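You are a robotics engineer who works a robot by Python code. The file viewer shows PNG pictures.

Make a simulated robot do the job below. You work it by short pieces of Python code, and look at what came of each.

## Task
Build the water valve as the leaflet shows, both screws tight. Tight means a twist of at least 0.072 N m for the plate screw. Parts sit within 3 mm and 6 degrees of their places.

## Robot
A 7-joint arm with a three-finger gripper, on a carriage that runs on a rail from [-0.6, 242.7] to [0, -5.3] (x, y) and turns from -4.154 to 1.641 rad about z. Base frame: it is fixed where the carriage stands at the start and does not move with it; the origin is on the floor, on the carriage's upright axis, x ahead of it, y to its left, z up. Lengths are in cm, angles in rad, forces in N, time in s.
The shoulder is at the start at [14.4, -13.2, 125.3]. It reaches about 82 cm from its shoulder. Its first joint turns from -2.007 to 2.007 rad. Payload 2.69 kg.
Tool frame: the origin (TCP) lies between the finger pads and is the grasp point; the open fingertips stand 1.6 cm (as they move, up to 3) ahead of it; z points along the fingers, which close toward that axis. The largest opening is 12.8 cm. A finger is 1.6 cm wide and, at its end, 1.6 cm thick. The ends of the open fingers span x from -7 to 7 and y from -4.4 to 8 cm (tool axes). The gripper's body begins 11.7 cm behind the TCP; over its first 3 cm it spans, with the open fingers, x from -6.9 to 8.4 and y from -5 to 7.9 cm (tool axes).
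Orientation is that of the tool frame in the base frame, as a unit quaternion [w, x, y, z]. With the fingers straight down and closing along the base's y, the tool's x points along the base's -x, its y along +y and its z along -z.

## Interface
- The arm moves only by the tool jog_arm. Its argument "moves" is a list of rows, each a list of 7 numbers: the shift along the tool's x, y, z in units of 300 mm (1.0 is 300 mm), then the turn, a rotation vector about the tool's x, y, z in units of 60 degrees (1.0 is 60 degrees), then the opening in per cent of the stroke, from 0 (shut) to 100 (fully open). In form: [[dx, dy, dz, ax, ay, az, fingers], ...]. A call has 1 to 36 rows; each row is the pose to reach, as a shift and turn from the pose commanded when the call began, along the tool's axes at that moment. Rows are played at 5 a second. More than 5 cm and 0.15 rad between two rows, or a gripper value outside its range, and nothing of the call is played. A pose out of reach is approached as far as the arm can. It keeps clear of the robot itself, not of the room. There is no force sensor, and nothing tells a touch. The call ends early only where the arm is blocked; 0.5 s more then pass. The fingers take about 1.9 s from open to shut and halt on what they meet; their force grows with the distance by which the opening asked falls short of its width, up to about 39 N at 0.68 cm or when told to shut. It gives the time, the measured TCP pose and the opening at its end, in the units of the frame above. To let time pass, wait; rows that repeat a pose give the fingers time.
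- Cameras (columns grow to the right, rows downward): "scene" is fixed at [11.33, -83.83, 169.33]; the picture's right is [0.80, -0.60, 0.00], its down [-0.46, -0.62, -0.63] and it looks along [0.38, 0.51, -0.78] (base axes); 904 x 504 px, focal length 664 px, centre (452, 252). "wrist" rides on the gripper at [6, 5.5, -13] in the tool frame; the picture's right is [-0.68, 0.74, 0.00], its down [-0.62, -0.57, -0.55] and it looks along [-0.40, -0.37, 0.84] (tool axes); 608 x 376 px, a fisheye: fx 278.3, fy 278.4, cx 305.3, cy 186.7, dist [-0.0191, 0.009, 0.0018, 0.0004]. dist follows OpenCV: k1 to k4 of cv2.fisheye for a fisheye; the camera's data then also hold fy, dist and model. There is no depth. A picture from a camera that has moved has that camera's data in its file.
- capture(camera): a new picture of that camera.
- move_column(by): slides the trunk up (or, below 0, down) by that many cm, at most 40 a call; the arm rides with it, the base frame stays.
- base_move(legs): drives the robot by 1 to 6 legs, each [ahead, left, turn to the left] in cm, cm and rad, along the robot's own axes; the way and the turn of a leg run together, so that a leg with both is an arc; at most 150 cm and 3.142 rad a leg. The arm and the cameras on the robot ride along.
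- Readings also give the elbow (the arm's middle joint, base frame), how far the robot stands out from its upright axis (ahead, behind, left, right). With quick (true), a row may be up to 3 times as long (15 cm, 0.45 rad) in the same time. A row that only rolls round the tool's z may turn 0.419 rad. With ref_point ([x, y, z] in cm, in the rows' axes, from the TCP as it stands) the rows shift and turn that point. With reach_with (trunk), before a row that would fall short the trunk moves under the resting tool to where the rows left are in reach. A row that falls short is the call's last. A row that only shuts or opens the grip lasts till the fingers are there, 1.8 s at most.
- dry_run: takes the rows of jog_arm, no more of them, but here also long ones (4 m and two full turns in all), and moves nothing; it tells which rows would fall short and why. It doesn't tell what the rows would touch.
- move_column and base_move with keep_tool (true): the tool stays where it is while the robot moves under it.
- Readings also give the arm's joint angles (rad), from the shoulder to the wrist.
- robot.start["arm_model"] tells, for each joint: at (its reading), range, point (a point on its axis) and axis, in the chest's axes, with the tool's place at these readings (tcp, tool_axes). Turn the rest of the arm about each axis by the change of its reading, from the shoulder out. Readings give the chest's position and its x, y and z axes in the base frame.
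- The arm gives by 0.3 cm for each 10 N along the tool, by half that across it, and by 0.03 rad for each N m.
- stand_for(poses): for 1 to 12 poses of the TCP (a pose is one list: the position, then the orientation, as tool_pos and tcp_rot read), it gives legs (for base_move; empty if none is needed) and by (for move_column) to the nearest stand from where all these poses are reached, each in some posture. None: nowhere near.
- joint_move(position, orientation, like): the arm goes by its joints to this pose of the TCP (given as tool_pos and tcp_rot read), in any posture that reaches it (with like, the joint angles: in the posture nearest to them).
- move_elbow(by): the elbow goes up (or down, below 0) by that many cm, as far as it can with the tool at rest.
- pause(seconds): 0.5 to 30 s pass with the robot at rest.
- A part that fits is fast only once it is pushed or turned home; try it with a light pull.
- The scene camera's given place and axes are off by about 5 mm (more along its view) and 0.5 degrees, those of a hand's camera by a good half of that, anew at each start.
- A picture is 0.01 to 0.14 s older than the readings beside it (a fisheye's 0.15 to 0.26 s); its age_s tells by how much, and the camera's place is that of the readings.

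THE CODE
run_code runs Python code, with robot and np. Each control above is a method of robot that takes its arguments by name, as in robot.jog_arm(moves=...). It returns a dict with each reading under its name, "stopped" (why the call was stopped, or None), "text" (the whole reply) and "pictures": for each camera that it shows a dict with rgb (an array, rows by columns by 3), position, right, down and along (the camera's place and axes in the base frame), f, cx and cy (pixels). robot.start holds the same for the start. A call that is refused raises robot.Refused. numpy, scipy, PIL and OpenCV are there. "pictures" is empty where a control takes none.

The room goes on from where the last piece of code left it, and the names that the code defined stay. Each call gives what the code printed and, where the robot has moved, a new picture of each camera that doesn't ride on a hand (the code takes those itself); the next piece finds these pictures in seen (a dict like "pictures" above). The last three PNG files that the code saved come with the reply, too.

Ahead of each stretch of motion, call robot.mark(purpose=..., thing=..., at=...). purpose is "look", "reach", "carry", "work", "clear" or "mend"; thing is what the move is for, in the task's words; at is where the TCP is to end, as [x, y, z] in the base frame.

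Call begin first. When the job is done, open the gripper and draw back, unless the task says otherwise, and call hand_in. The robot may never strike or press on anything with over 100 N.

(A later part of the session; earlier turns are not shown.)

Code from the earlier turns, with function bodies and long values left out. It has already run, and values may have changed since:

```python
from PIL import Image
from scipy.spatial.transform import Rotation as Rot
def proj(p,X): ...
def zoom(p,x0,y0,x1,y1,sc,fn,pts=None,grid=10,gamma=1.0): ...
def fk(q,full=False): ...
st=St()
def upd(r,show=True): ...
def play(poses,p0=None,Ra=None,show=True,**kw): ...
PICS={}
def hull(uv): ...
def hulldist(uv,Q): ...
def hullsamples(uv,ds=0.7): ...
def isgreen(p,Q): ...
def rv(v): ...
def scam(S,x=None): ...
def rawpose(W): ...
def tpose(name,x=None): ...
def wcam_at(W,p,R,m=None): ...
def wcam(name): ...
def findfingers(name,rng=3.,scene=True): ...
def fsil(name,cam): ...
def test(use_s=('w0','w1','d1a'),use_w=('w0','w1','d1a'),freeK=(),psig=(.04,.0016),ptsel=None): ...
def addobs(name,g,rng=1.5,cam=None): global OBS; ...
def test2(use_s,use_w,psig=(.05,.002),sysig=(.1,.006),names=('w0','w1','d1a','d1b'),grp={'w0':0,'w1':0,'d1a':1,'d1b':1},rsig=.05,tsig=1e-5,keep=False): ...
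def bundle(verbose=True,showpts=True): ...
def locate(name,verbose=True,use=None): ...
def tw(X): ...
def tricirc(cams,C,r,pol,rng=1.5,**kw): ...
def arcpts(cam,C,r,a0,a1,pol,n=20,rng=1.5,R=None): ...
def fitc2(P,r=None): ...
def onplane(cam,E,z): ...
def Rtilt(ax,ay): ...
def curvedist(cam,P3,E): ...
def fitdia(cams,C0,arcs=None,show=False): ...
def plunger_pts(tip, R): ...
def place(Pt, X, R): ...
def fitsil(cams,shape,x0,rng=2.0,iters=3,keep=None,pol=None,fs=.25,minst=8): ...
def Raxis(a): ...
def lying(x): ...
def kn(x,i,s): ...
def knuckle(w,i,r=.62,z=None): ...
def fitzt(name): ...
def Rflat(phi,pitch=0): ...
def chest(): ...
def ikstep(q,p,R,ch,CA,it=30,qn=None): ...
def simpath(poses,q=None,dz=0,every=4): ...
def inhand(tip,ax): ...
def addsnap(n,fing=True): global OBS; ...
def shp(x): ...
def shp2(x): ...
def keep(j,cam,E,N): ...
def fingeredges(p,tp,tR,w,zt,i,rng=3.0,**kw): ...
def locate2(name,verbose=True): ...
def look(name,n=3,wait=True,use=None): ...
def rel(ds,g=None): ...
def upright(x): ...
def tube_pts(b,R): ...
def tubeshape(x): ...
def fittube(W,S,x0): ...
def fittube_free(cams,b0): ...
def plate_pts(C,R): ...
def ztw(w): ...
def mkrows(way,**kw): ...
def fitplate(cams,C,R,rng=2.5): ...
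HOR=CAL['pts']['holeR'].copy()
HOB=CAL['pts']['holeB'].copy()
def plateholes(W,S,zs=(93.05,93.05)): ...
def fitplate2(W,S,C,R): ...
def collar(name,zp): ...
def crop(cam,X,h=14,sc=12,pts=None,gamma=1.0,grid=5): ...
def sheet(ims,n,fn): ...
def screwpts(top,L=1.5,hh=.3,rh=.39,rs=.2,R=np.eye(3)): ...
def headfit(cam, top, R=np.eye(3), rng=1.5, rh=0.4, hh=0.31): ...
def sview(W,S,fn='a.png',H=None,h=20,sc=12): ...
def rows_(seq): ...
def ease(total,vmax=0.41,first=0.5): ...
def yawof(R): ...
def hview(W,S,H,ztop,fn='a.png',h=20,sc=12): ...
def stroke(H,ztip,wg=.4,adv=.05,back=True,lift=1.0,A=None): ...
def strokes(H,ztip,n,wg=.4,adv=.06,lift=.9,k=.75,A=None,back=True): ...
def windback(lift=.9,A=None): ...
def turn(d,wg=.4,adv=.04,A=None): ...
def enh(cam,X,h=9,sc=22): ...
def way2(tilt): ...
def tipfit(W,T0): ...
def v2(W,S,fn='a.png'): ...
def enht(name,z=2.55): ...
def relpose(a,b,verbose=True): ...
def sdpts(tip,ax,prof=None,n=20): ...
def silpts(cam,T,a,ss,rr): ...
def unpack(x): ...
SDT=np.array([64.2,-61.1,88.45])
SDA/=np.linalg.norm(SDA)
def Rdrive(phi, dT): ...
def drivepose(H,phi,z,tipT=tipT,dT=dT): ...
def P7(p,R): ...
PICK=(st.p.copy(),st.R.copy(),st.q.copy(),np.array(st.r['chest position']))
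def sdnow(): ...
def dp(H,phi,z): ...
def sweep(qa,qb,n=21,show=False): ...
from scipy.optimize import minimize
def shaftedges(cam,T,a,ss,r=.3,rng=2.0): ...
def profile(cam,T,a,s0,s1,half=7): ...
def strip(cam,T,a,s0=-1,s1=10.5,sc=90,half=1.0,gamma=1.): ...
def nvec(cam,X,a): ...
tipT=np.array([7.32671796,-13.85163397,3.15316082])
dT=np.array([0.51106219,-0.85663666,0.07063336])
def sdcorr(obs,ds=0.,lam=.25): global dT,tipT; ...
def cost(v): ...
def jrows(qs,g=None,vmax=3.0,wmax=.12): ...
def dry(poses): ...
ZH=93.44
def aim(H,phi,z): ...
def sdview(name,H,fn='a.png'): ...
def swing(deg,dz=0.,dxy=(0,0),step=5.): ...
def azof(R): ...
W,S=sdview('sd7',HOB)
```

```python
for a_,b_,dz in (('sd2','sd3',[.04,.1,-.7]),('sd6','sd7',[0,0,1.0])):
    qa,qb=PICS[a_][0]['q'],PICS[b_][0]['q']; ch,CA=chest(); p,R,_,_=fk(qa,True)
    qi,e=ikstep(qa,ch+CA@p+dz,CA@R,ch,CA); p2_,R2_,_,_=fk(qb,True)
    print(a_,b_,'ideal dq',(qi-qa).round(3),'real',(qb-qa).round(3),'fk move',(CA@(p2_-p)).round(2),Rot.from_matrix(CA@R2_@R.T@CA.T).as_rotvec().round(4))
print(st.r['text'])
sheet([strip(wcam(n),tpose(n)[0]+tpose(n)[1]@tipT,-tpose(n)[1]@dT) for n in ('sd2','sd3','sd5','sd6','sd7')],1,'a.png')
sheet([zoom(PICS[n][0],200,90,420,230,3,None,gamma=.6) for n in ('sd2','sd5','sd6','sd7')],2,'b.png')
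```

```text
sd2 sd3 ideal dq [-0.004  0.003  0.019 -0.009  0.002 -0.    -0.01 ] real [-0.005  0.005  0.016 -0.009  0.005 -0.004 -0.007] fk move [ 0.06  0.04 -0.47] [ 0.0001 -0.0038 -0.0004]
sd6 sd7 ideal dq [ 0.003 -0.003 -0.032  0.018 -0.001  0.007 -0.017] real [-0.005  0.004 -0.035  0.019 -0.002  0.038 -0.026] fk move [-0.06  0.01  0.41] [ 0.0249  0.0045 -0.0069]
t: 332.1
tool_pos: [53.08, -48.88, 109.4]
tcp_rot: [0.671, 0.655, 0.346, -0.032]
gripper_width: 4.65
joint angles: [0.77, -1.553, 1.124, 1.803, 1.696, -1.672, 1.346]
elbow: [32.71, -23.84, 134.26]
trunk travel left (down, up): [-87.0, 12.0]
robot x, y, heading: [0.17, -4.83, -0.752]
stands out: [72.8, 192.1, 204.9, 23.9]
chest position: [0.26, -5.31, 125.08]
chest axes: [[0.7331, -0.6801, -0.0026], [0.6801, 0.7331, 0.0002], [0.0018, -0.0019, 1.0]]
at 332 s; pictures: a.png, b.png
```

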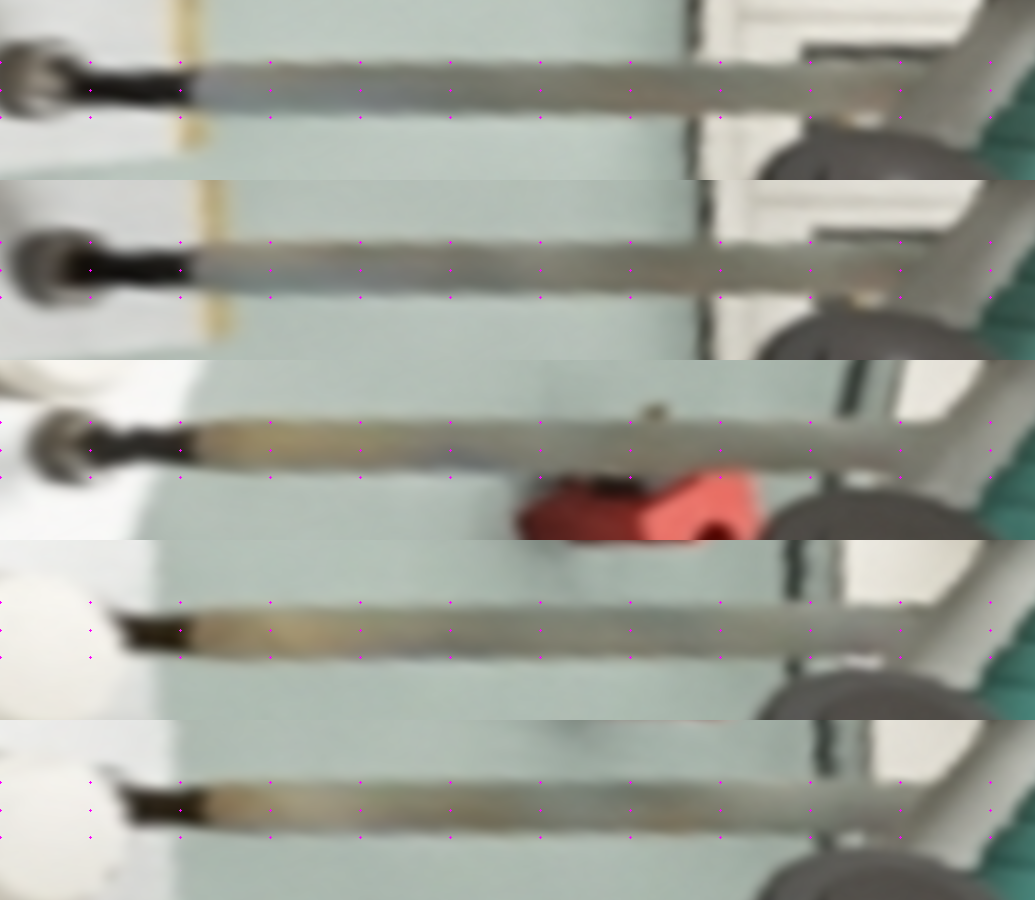

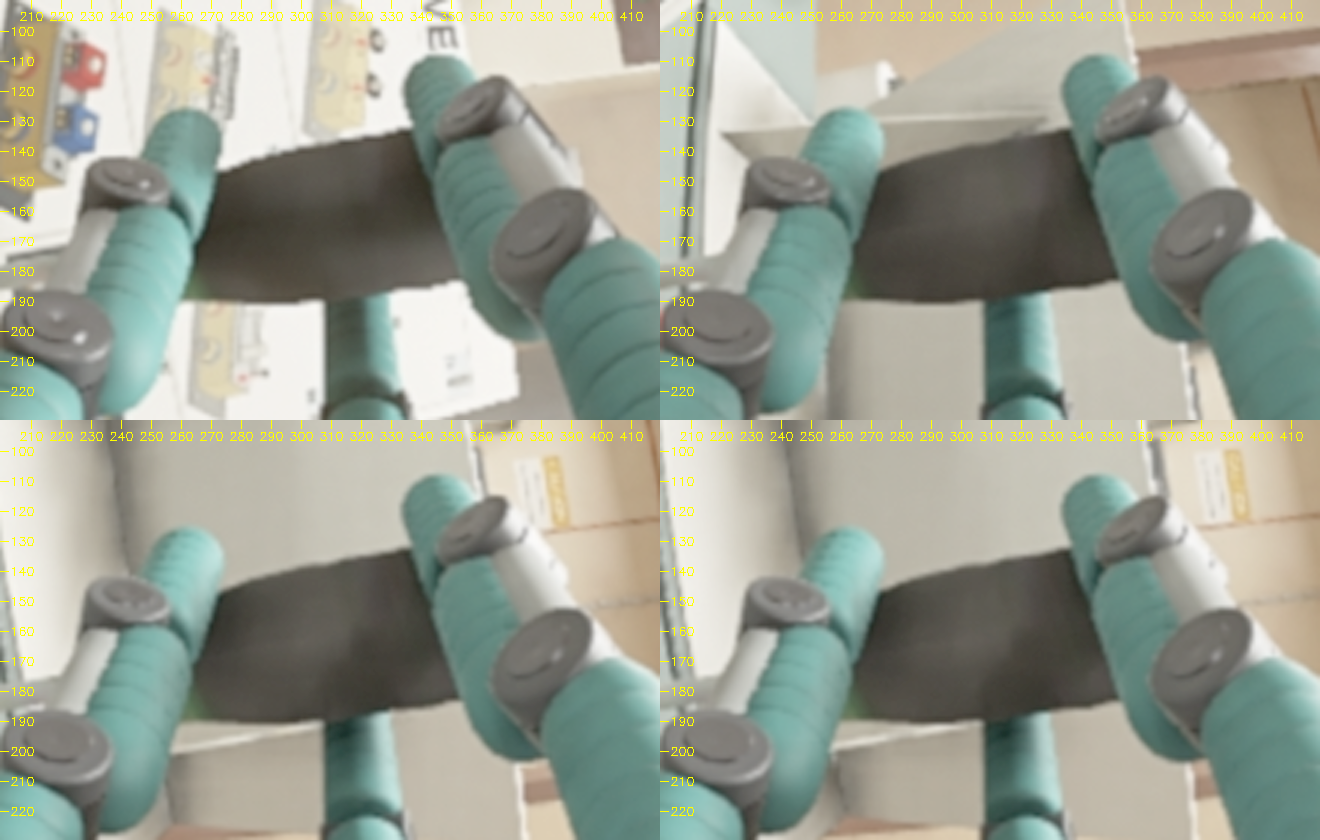

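```python
robot.mark(purpose='clear',thing='screw',at=(st.p+[0,0,.3]).round(1).tolist())
T=tw(tipT); poses=[]
for dz,deg in ((-.2,0),(-.4,0.3),(-.4,.9),(-.4,1.5),(-.4,2.0)):
    R=Rot.from_euler('z',deg,degrees=True).as_matrix()@st.R; poses.append((place(tipT,T+[0,0,dz],R),R,st.g))
play(poses)
W,S=sdview('sd8',HOB)
print(round(azof(rawpose(PICS['sd8'][0])[1]),2),round(azof(st.R),2),st.r['chest axes'])
```

```text
t 333.6 p [52.88, -48.54, 109.69] rot [0.678, 0.645, 0.352, -0.018] w 4.65 q [0.796, -1.573, 1.124, 1.824, 1.658, -1.688, 1.381] chest [-0.01, -4.98, 125.0] stop None
sd8 est2 [ 52.936 -48.613 109.766] corr [ 0.1329 -0.0346  0.0085  0.0008  0.0007 -0.0023] [44, 0, 49] cost 21.0
   feats {'blue': 0.01, 'bolt4': 0.23, 'red': 0.23} axis [ 0.4539 -0.8874 -0.0812] w 4.65
tip [ 53.229 -50.596  93.913] off [0.102 0.298 0.473] axis [ 0.005 -0.005  1.   ]
-62.78 -62.91 [[0.7332, -0.6801, 0.0], [0.6801, 0.7332, 0.0001], [0.0, -0.0001, 1.0]]
at 334 s; pictures: scene, a.png
```

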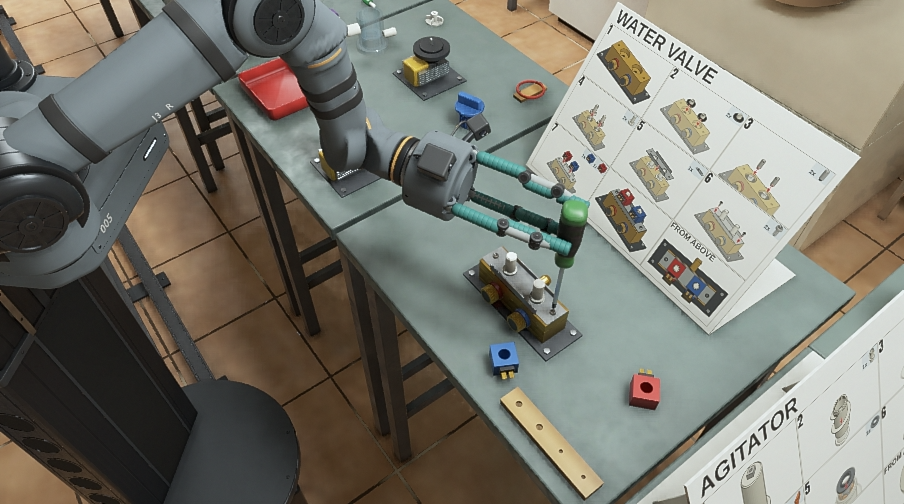

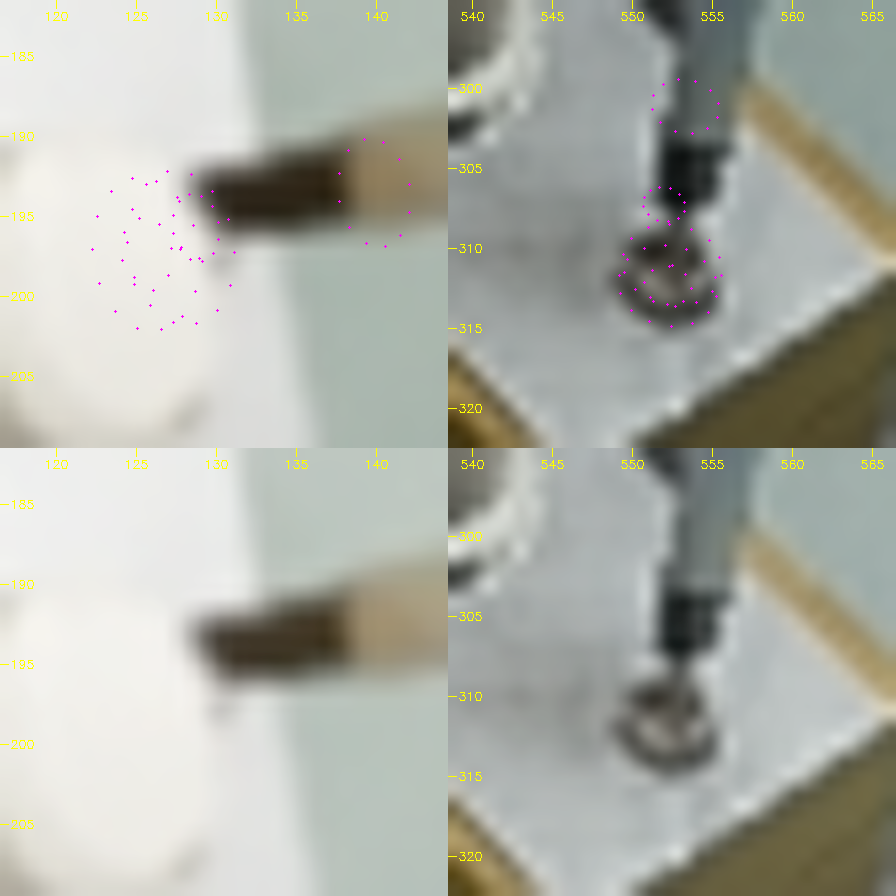

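```python
T,a=sdnow(); sheet([strip(W,T,a),strip(S,T,a)],1,'a.png')
print(nvec(W,T,a),nvec(S,T,a))
```

```text
[-0.99959957  0.02774186  0.00557542] [ 0.61622631 -0.7875357  -0.00725652]
at 334 s; pictures: a.png
```

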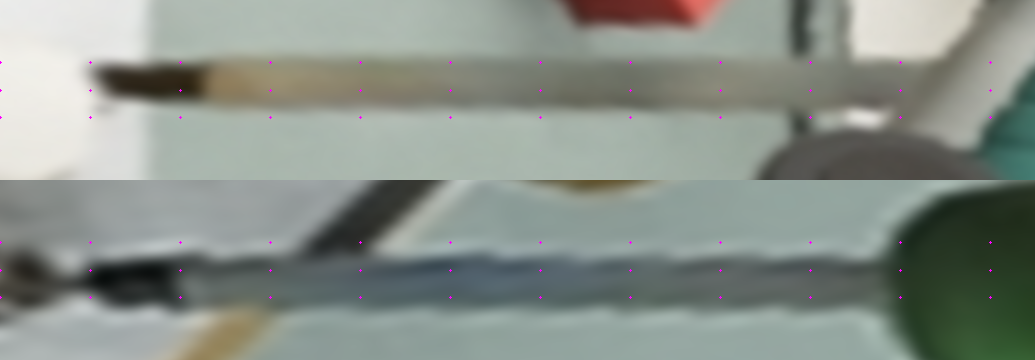

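```python
dt=np.array([.11,-.12,0]); tipT=tipT+dt@st.R; a=a-dt/16; dT=-(a/np.linalg.norm(a))@st.R; print(tipT,dT)
T=tw(tipT)
way=[(st.p+[0,0,2],st.R,None),(*dp([54.3,-50],-52,97.6),None)]+[(*dp(np.array([54.5,-49])+np.array([0,8.5])*s,-45+65*s,98.2),None) for s in np.linspace(0,1,6)]+[(*dp([53.3,-38.6],32,97),None),(*dp(HOR,35,95.5),None),(*dp(HOR,35,ZH+.5),None)]
PR=mkrows(way,vmax=2.5,wmax=.11); dry(PR)
robot.mark(purpose='carry',thing='screwdriver',at=way[-1][0].round(1).tolist())
play(PR)
W,S=sdview('sd9',HOR)
T,a=sdnow(); sheet([strip(W,T,a),strip(S,T,a)],1,'b.png')
```

```text
[  7.34136784 -13.81540283   3.33688261] [ 0.50098517 -0.86135645  0.08413637]
20 every row is in reach
t 338.5 p [51.07, -39.28, 109.65] rot [0.459, 0.159, 0.72, 0.496] w 4.65 q [0.969, -0.853, 1.192, 1.56, -0.972, -1.749, 1.97] chest [0.01, -4.96, 125.0] stop None
sd9 est2 [ 51.051 -39.27  109.671] corr [ 0.0159  0.0162 -0.0031  0.0009  0.0007 -0.0014] [3, 19, 32] cost 9.1
   feats {'bolt1': 0.12, 'bolt2': 0.16, 'bolt3': 0.13} axis [ 0.8191  0.567  -0.087 ] w 4.65
tip [ 53.017 -38.66   93.808] off [-0.097 -0.157  0.368] axis [0.002 0.003 1.   ]
at 339 s; pictures: scene, a.png, b.png
```

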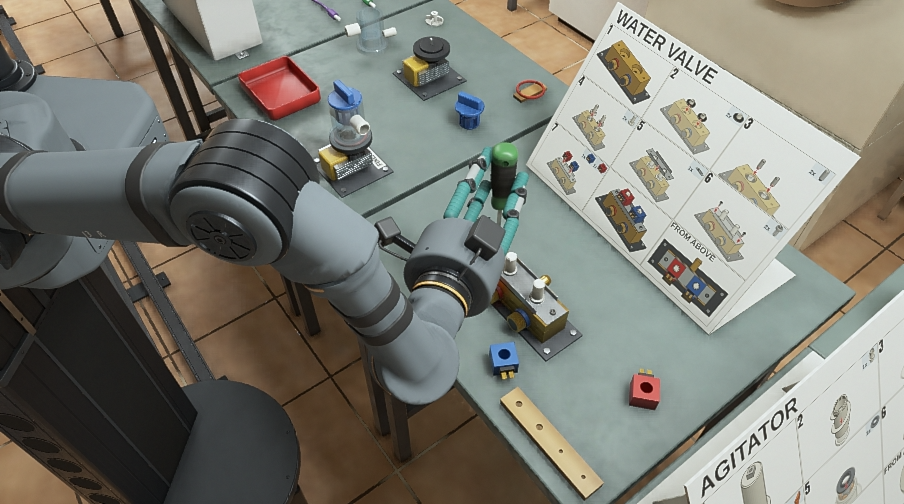

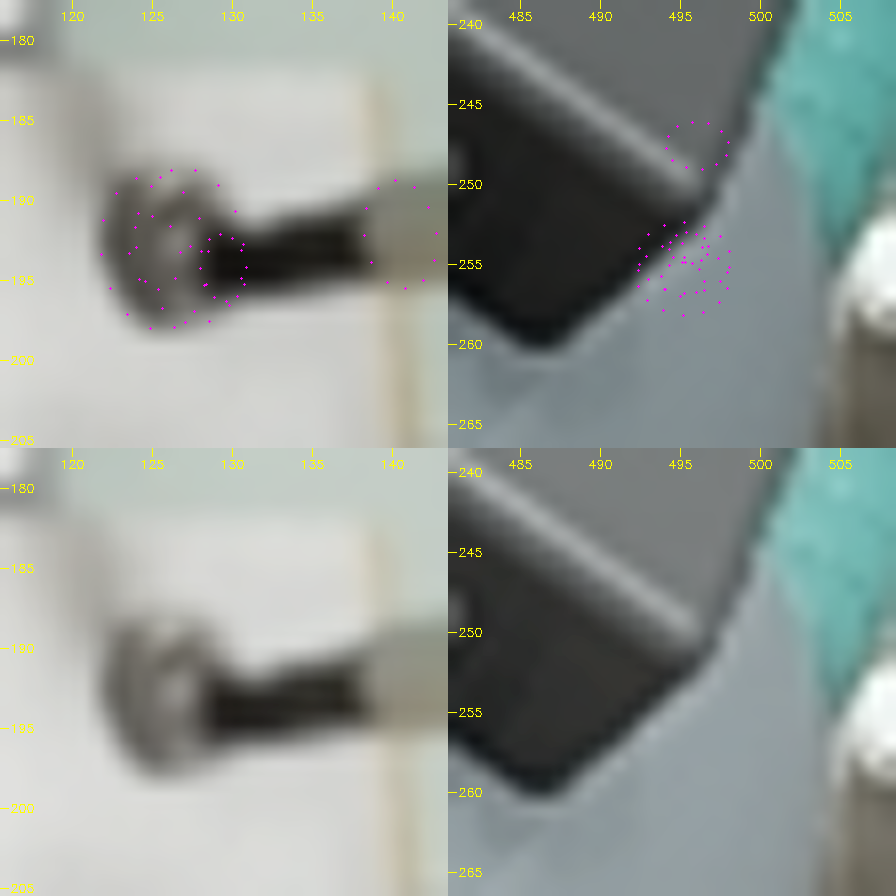

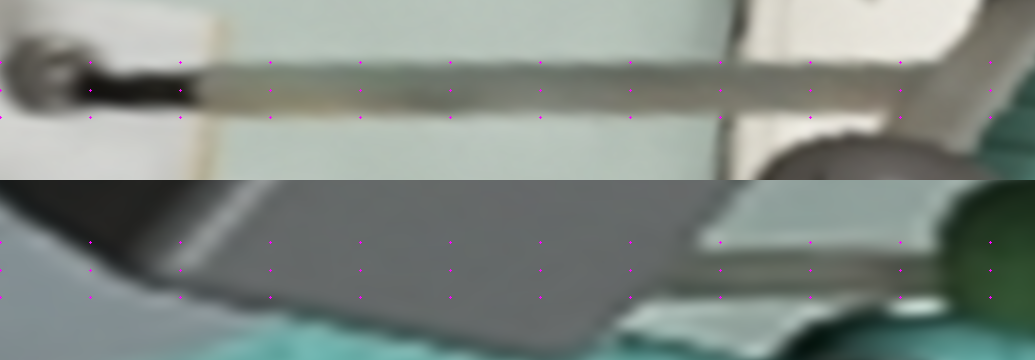

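```python
robot.mark(purpose='reach',thing='screw',at=(st.p+[.07,.15,-.5]).round(1).tolist())
rel([[.07,.15,-.05],[.07,.15,-.25],[.07,.15,-.47],[.07,.15,-.67]])
W,S=sdview('sdA',HOR); print(round(azof(rawpose(PICS['sdA'][0])[1]),2),round(azof(st.R),2))
```

```text
t 340.1 p [50.99, -39.0, 109.31] rot [0.46, 0.154, 0.719, 0.498] w 4.65 q [0.96, -0.845, 1.211, 1.545, -0.972, -1.759, 1.969] chest [-0.06, -4.95, 125.09] stop None
sdA est2 [ 51.039 -39.127 109.304] corr [ 0.0555 -0.0818 -0.0444  0.0004  0.0013 -0.0005] [5, 18, 32] cost 9.0
   feats {'bolt1': 0.15, 'bolt2': 0.12, 'bolt3': 0.12} axis [ 0.8151  0.5735 -0.0815] w 4.65
tip [ 53.112 -38.507  93.454] off [-0.002 -0.004  0.014] axis [-0.005  0.003  1.   ]
35.15 35.13
at 341 s; pictures: scene, a.png
```

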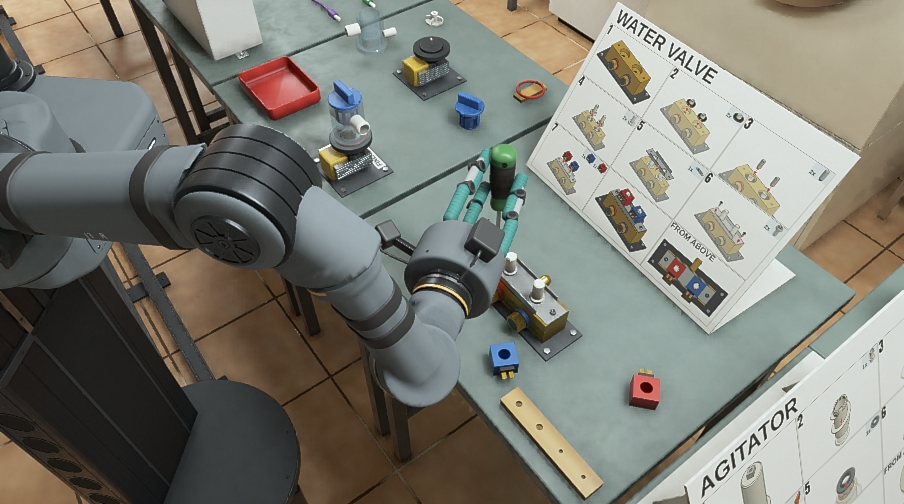

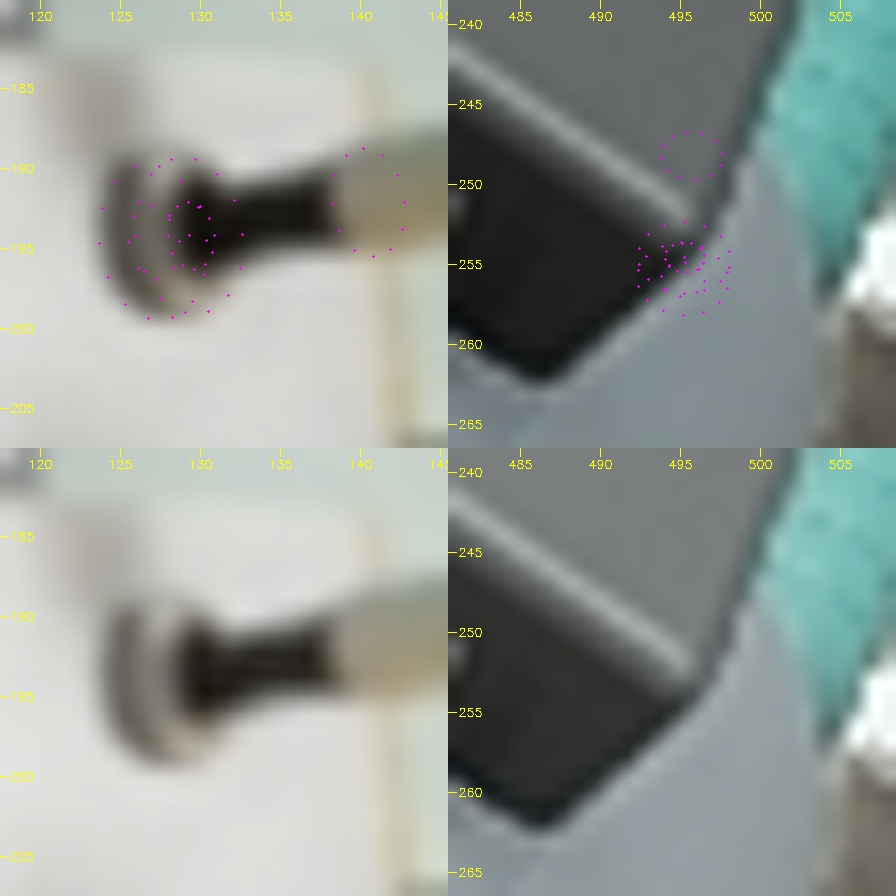

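```python
AZ=34.75
def step(deg,name,dz=0,dxy=(0,0)):
    global AZ
    robot.mark(purpose='work',thing='screw',at=dp(HOR,AZ-deg,ZH)[0].round(1).tolist())
    swing(deg,dz,dxy); AZ-=deg
    W,S=sdview(name,HOR); print('aim',AZ,'read',round(azof(rawpose(PICS[name][0])[1]),2),'est',round(azof(st.R),2),'w',st.w); return W,S
W,S=step(30,'sdB')
```

```text
t 342.4 p [51.08, -37.97, 109.24] rot [0.572, 0.33, 0.656, 0.365] w 4.65 q [1.094, -1.222, 1.098, 2.135, -0.112, -1.899, 1.585] chest [-0.05, -5.06, 125.01] stop None
sdB est2 [ 51.118 -38.022 109.25 ] corr [ 0.0036 -0.0158 -0.0608  0.0002 -0.0006 -0.001 ] [1, 21, 41] cost 7.8
   feats {'bolt1': 0.13, 'bolt3': 0.19, 'red': 0.27} axis [ 0.9919  0.1007 -0.0777] w 4.65
tip [ 53.294 -38.54   93.411] off [ 0.18  -0.037 -0.029] axis [-0.007  0.008  1.   ]
aim 4.75 read 5.86 est 5.8 w 4.65
at 343 s; pictures: scene, a.png
```

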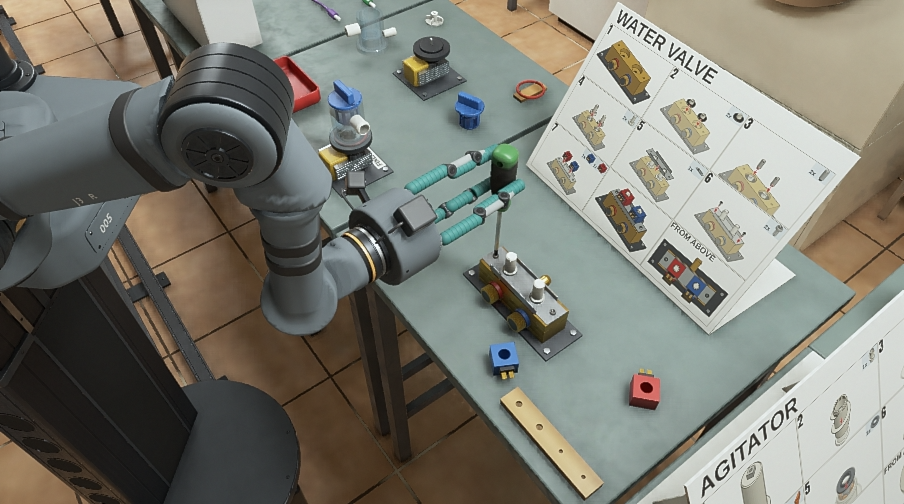

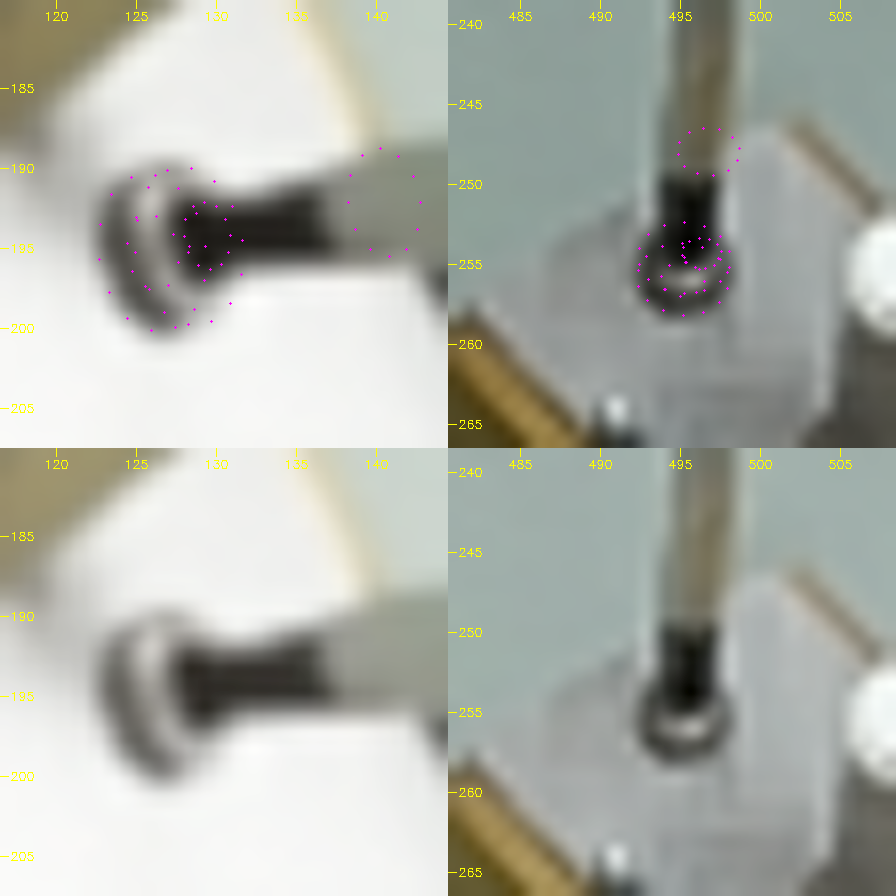

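```python
ims=[]
for n in ('sd9','sdA','sdB'):
    Sx=scam(PICS[n][1]); ims.append(zoom(Sx,478,135,538,225,7,None,gamma=.7))
sheet(ims,3,'a.png')
sheet([zoom(PICS[n][0],200,90,420,230,3,None,gamma=.6) for n in ('sd9','sdB')],2,'b.png')
T,a=sdnow(); sheet([strip(W,T,a),strip(S,T,a)],1,'c.png')
```

```text
at 343 s; pictures: a.png, b.png, c.png
```

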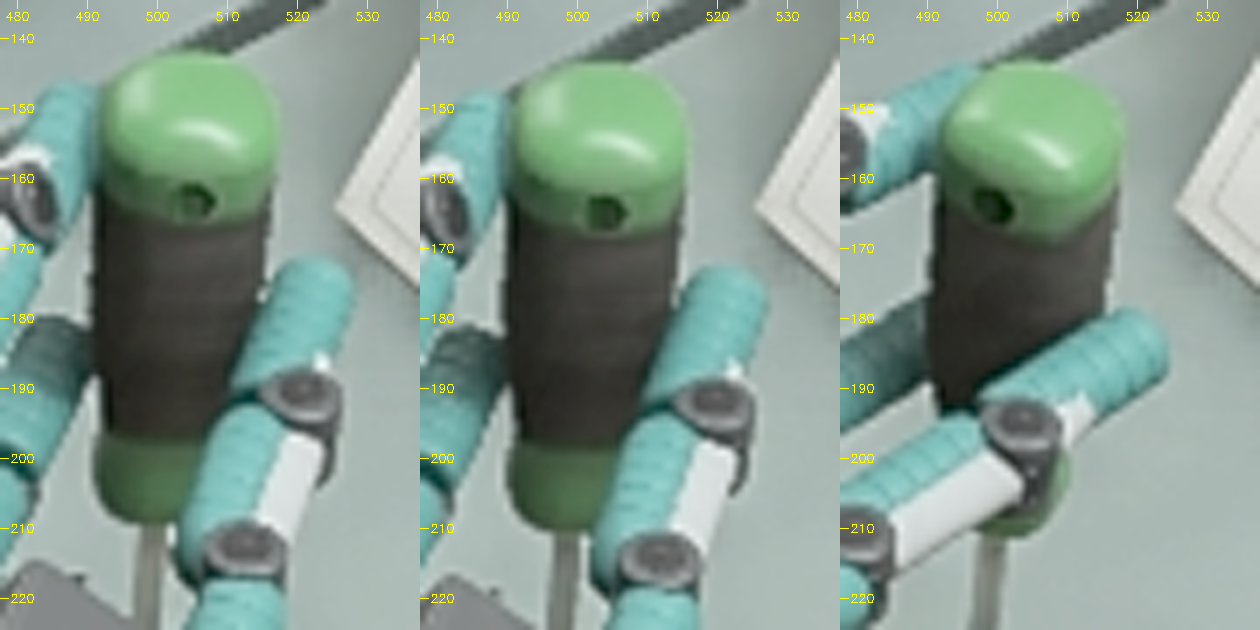

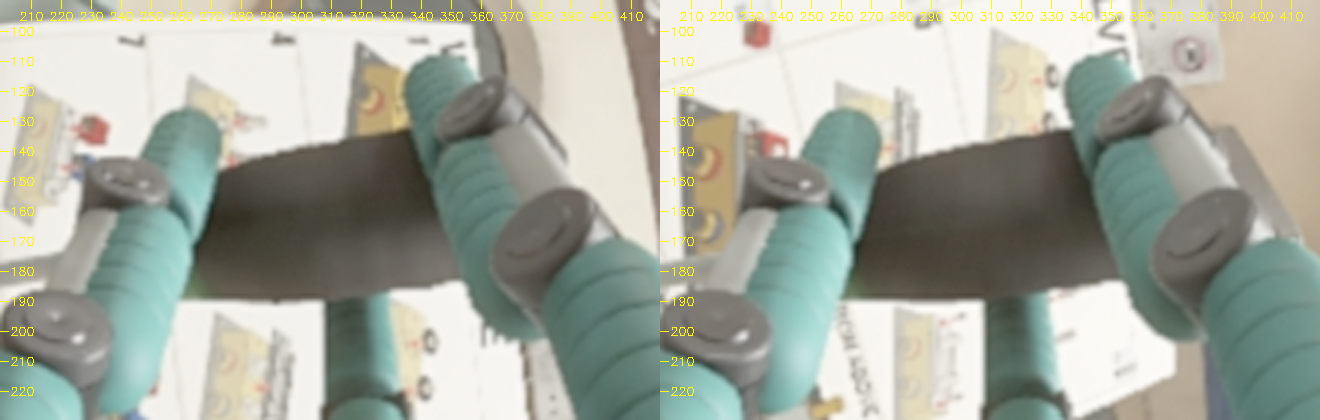

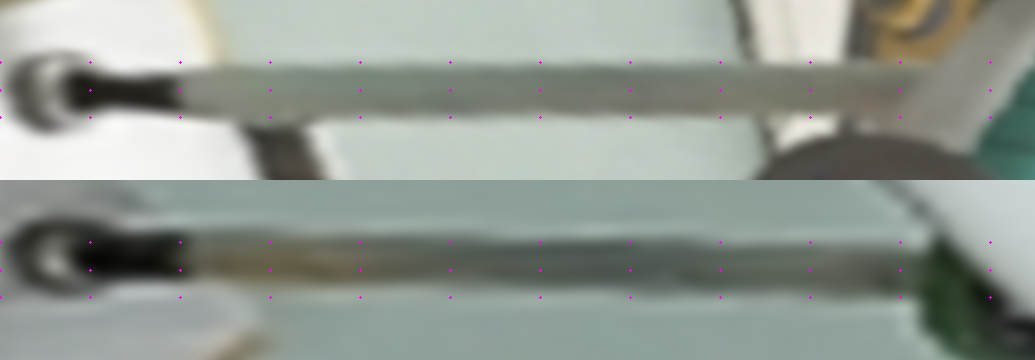

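```python
robot.mark(purpose='work',thing='screw',at=(st.p+[0,0,.2]).round(1).tolist())
rel([[0,0,.25],[0,0,.55]])
W,S=sdview('sdC',HOR); print('aim',AZ,'read',round(azof(rawpose(PICS['sdC'][0])[1]),2),'est',round(azof(st.R),2),'w',st.w)
```

```text
t 343.7 p [51.28, -38.13, 109.34] rot [0.567, 0.336, 0.658, 0.366] w 4.65 q [1.091, -1.22, 1.079, 2.147, -0.117, -1.876, 1.587] chest [-0.03, -5.11, 124.89] stop None
sdC est2 [ 51.263 -38.155 109.32 ] corr [ 0.0418  0.0733 -0.0056  0.0006 -0.0006 -0.    ] [2, 18, 39] cost 6.9
   feats {'bolt1': 0.16, 'bolt3': 0.08, 'red': 0.2} axis [ 0.9912  0.0952 -0.0921] w 4.65
tip [ 53.192 -38.539  93.444] off [ 0.077 -0.036  0.004] axis [ 0.008 -0.001  1.   ]
aim 4.75 read 5.49 est 5.49 w 4.65
at 344 s; pictures: scene, a.png
```

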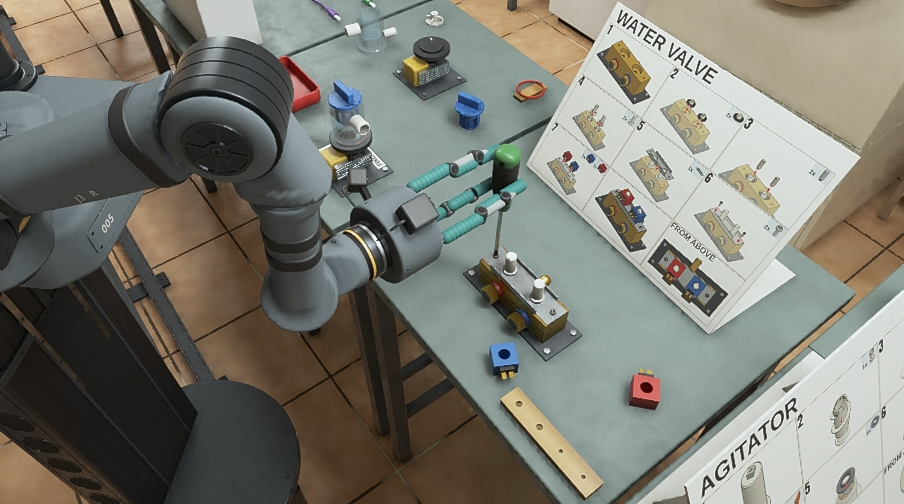

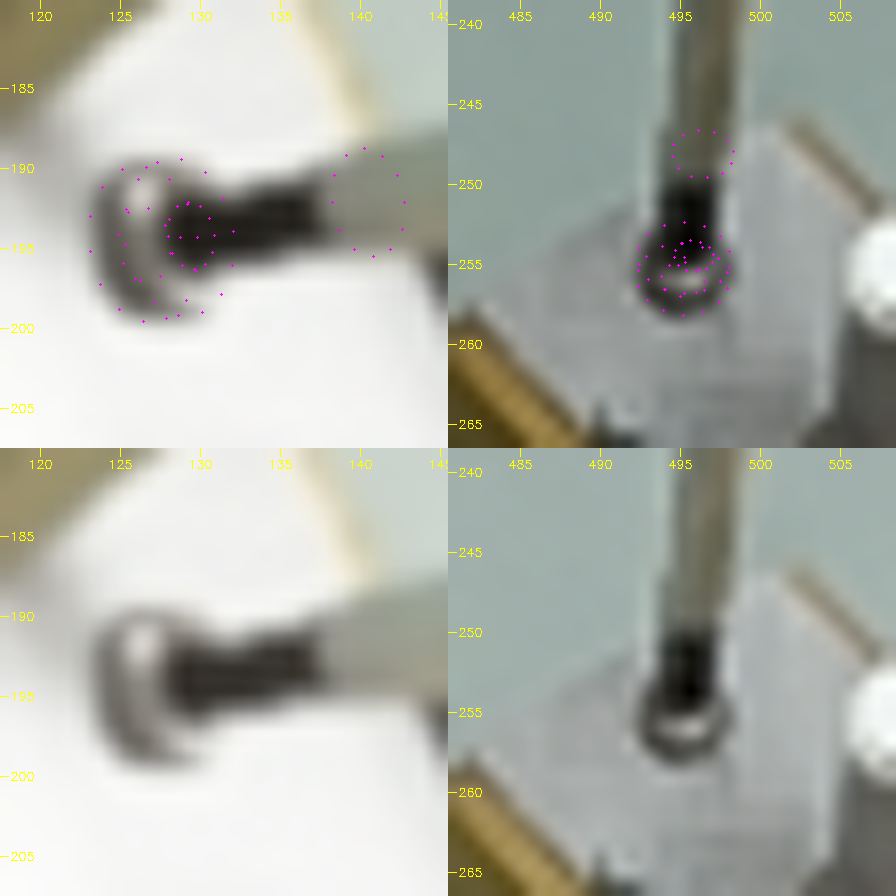

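```python
robot.mark(purpose='clear',thing='screw',at=(st.p+[0,0,.4]).round(1).tolist())
T=tw(tipT); poses=[]
for dz,deg in ((0,0.4),(0,1.0),(.05,1.5),(.15,2.0)):
    R=Rot.from_euler('z',deg,degrees=True).as_matrix()@st.R; poses.append((place(tipT,T+[0,0,dz],R),R,st.g))
play(poses); AZ+=2
W,S=sdview('sdD',HOR); print('aim',AZ,'read',round(azof(rawpose(PICS['sdD'][0])[1]),2),'est',round(azof(st.R),2),'w',st.w)
```

```text
t 345.2 p [51.25, -38.04, 109.83] rot [0.567, 0.326, 0.66, 0.37] w 4.65 q [1.089, -1.203, 1.072, 2.138, -0.159, -1.862, 1.583] chest [-0.0, -5.05, 125.1] stop None
sdD est2 [ 51.114 -38.083 109.742] corr [-0.0256  0.0656 -0.1038  0.0007 -0.0002 -0.0014] [2, 23, 47] cost 10.7
   feats {'blue': 0.03, 'bolt1': 0.21, 'bolt3': 0.1, 'red': 0.3} axis [ 0.9895  0.117  -0.0845] w 4.65
tip [ 53.186 -38.533  93.886] off [ 0.071 -0.03   0.446] axis [-0.     0.006  1.   ]
aim 6.75 read 6.82 est 6.74 w 4.65
at 346 s; pictures: scene, a.png
```

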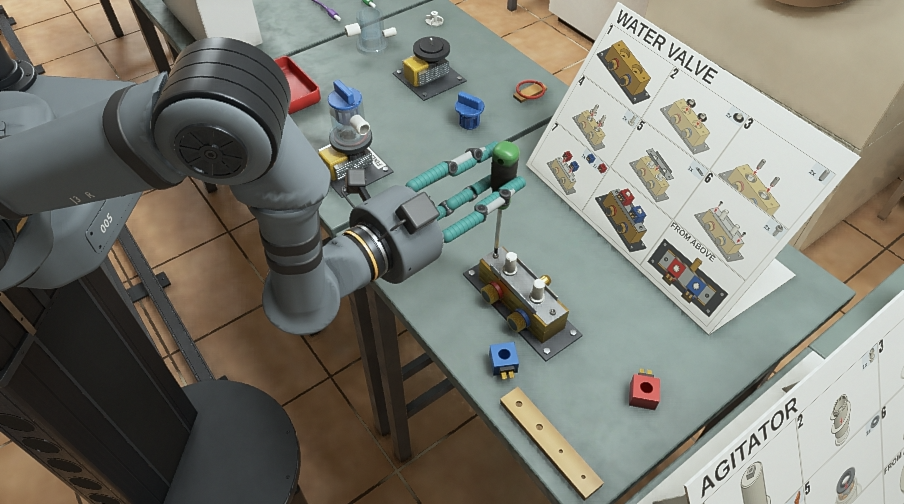

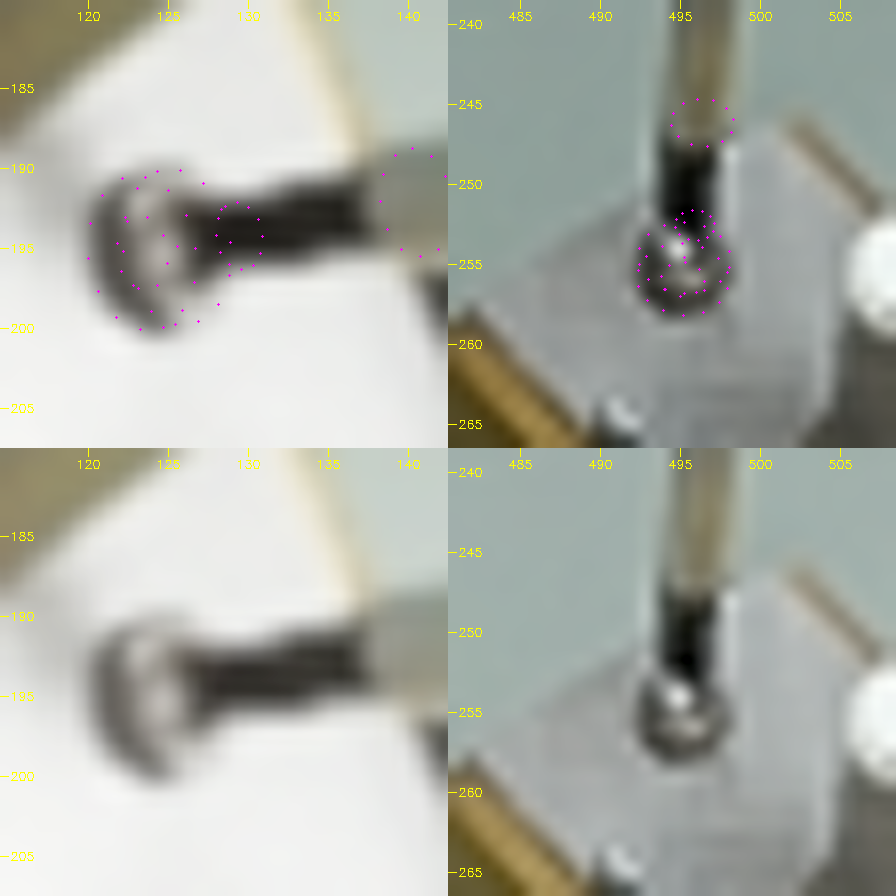

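```python
ch,CA=chest()
pU,RU=dp([54,-39.5],6,98.5); qU,e=ikstep(st.q,pU,RU,ch,CA)
pE,RE=PICK[0]+[0,0,5.0],PICK[1]
qE,e=ikstep(np.array([0.3,-.65,1.26,.7,-.25,1.2,-1.3]),pE,RE,ch,CA,it=80); print(qU.round(2),qE.round(2),e)
def cost(v):
    qv=np.r_[v[:5],0.,v[5]]; T=np.concatenate([sweep(qU,qv,9),sweep(qv,qE,9)[1:]])
    L=np.linalg.norm(np.diff(T[:,:2],axis=0),axis=2).sum()/2+8*(np.abs(qv-qU).max()+np.abs(qv-qE).max())
    pen=np.clip(-68-T[:,:,1],0,None).sum()+np.clip(T[:,:,0]-68,0,None).sum()
    near=(T[1:,:,0]<60)&(T[1:,:,1]>-57); pen+=(np.clip(100-T[1:,:,2],0,None)*near).sum()+np.clip(96-T[1:-2,:,2],0,None).sum()+np.clip(94-T[-2,:,2],0,None).sum()
    pen+=np.clip(qv[3]-2.25,0,None)*30+20*abs(qv[0]-.8)
    return L+5*pen
o=minimize(cost,[.8,-1.2,.8,1.6,0,0],method='Nelder-Mead',options=dict(maxfev=700,xatol=.01,fatol=.05)); print(o.fun)
qV2=np.r_[o.x[:5],0.,o.x[5]]; sweep(qU,qV2,11,True); sweep(qV2,qE,11,True);
```

```text
[ 1.07 -1.18  0.92  2.18 -0.21 -1.75  1.62] [ 0.14 -0.42  1.34  0.56 -0.3   1.31 -1.29] 0.0035416690014149262
80.61114832699133
0.0 [ 1.07 -1.18  0.92  2.18 -0.21 -1.75  1.62] tcp [ 52. -39. 114.] z [ 0.99  0.1  -0.08] tip [ 54. -39.  99.] cam [ 38. -31. 118.]
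0.2 [ 1.02 -1.18  0.81  2.12 -0.17 -1.4   1.29] tcp [ 55. -43. 115.] z [ 0.98 -0.05 -0.2 ] tip [ 55. -48.  99.] cam [ 43. -33. 117.]
0.4 [ 0.96 -1.19  0.7   2.06 -0.13 -1.05  0.97] tcp [ 57. -46. 116.] z [ 0.93 -0.18 -0.31] tip [ 55. -54. 102.] cam [ 46. -35. 117.]
0.6 [ 0.91 -1.19  0.59  2.   -0.08 -0.7   0.65] tcp [ 58. -48. 117.] z [ 0.87 -0.27 -0.42] tip [ 53. -58. 106.] cam [ 47. -36. 119.]
0.8 [ 0.85 -1.2   0.48  1.94 -0.04 -0.35  0.32] tcp [ 58. -47. 119.] z [ 0.8  -0.3  -0.52] tip [ 52. -58. 110.] cam [ 47. -35. 121.]
1.0 [ 0.8  -1.2   0.37  1.88  0.    0.   -0.  ] tcp [ 57. -44. 121.] z [ 0.73 -0.26 -0.63] tip [ 51. -56. 113.] cam [ 46. -33. 124.]
0.0 [ 0.8  -1.2   0.37  1.88  0.    0.   -0.  ] tcp [ 57. -44. 121.] z [ 0.73 -0.26 -0.63] tip [ 51. -56. 113.] cam [ 46. -33. 124.]
0.2 [ 0.67 -1.04  0.57  1.62 -0.06  0.26 -0.26] tcp [ 61. -46. 116.] z [ 0.62 -0.24 -0.74] tip [ 55. -59. 111.] cam [ 49. -36. 120.]
0.4 [ 0.54 -0.89  0.76  1.35 -0.12  0.52 -0.52] tcp [ 64. -47. 111.] z [ 0.51 -0.21 -0.84] tip [ 58. -62. 107.] cam [ 52. -38. 117.]
0.6 [ 0.41 -0.73  0.95  1.09 -0.18  0.78 -0.78] tcp [ 65. -48. 106.] z [ 0.38 -0.16 -0.91] tip [ 61. -63. 103.] cam [ 53. -40. 114.]
0.8 [ 0.27 -0.57  1.15  0.82 -0.24  1.05 -1.04] tcp [ 65. -47. 101.] z [ 0.26 -0.09 -0.96] tip [ 63. -63.  98.] cam [ 54. -42. 111.]
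1.0 [ 0.14 -0.42  1.34  0.56 -0.3   1.31 -1.29] tcp [ 65. -45.  97.] z [ 0.15 -0.01 -0.99] tip [ 64. -61.  93.] cam [ 54. -42. 108.]
at 346 s; pictures: none, as the robot has not moved
```

```python
ch,CA=chest()
from scipy.interpolate import CubicSpline
qs=np.array([qU,qV2,qE]); d=np.r_[0,np.cumsum(np.abs(np.diff(qs,axis=0)).max(1))]; sp=CubicSpline(d,qs,bc_type='natural')
way=[(st.p+[0,0,2.5],st.R,None)]
for s in np.linspace(0,d[-1],50):
    p,R,_,_=fk(sp(s),True); way.append((ch+CA@p,CA@R,None))
way[-1]=(pE,RE,None)
PBk=mkrows(way,vmax=3.,wmax=.12); print(np.array([p+R@tipT for p,R,g in PBk]).round(0).tolist())
dry(PBk); dry(PBk+[(pE,RE@rv([0,0,np.radians(x)]),st.g) for x in (55,110,165,220)])
```

```text
[[53.0, -39.0, 95.0], [53.0, -39.0, 97.0], [54.0, -40.0, 99.0], [54.0, -43.0, 100.0], [54.0, -46.0, 102.0], [54.0, -48.0, 104.0], [53.0, -51.0, 106.0], [52.0, -52.0, 108.0], [51.0, -54.0, 110.0], [50.0, -54.0, 111.0], [49.0, -55.0, 112.0], [49.0, -55.0, 113.0], [50.0, -56.0, 113.0], [52.0, -57.0, 113.0], [54.0, -57.0, 112.0], [56.0, -58.0, 111.0], [58.0, -59.0, 109.0], [60.0, -60.0, 107.0], [61.0, -61.0, 105.0], [63.0, -61.0, 102.0], [63.0, -62.0, 99.0], [64.0, -61.0, 96.0], [64.0, -61.0, 94.0], [64.0, -61.0, 93.0]]
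24 every row is in reach
28 every row is in reach
at 346 s; pictures: scene
```

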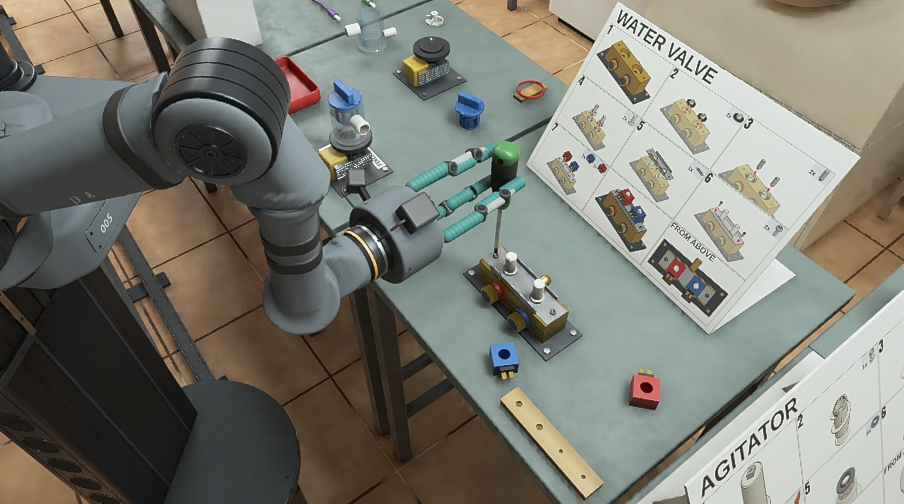

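```python
robot.mark(purpose='carry',thing='screwdriver',at=PICK[0].round(1).tolist())
r=play(PBk)
if not r['stopped'] and np.linalg.norm(st.p-pE)<.6:
    upd(robot.move_column(by=-4.4))
W,S=look('sdE'); print(st.p-PICK[0],Rot.from_matrix(st.R@PICK[1].T).as_rotvec().round(4),sdnow())
zoom(S,530,200,680,350,6,'c.png',pts=proj(S,sdpts(SDT,SDA,n=30)),grid=0)
sheet([enh(scam(PICS['sda'][1]),[*H[:2],93.42],h=6,sc=30) for H in (HOB,HOR)]+[enh(S,[*H[:2],93.42],h=6,sc=30) for H in (HOB,HOR)],2,'b.png')
```

```text
t 351.0 p [64.61, -45.33, 96.49] rot [0.072, -0.213, 0.974, -0.023] w 4.65 q [0.082, -0.342, 1.292, 0.674, -0.269, 1.218, -1.285] chest [-0.09, -5.04, 125.37] stop None
t 352.1 p [64.55, -45.34, 92.28] rot [0.072, -0.217, 0.973, -0.023] w 4.65 q [0.098, -0.361, 1.3, 0.648, -0.276, 1.241, -1.297] chest [-0.06, -4.91, 120.82] stop None
sdE est2 [ 64.615 -45.356  92.189] corr [ 0.0728 -0.1079  0.0218  0.0008 -0.0013 -0.0019] [32, 17, 18] cost 8.9
   feats {'red': 0.1} axis [ 0.1509 -0.0127 -0.9885] w 4.59
[-0.01423778  0.05889431  0.69054899] [-0.0008 -0.0036  0.0059] (array([ 64.28945383, -61.02134568,  88.96479351]), array([0.07779717, 0.99340266, 0.08425413]))
at 353 s; pictures: scene, c.png, b.png
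```

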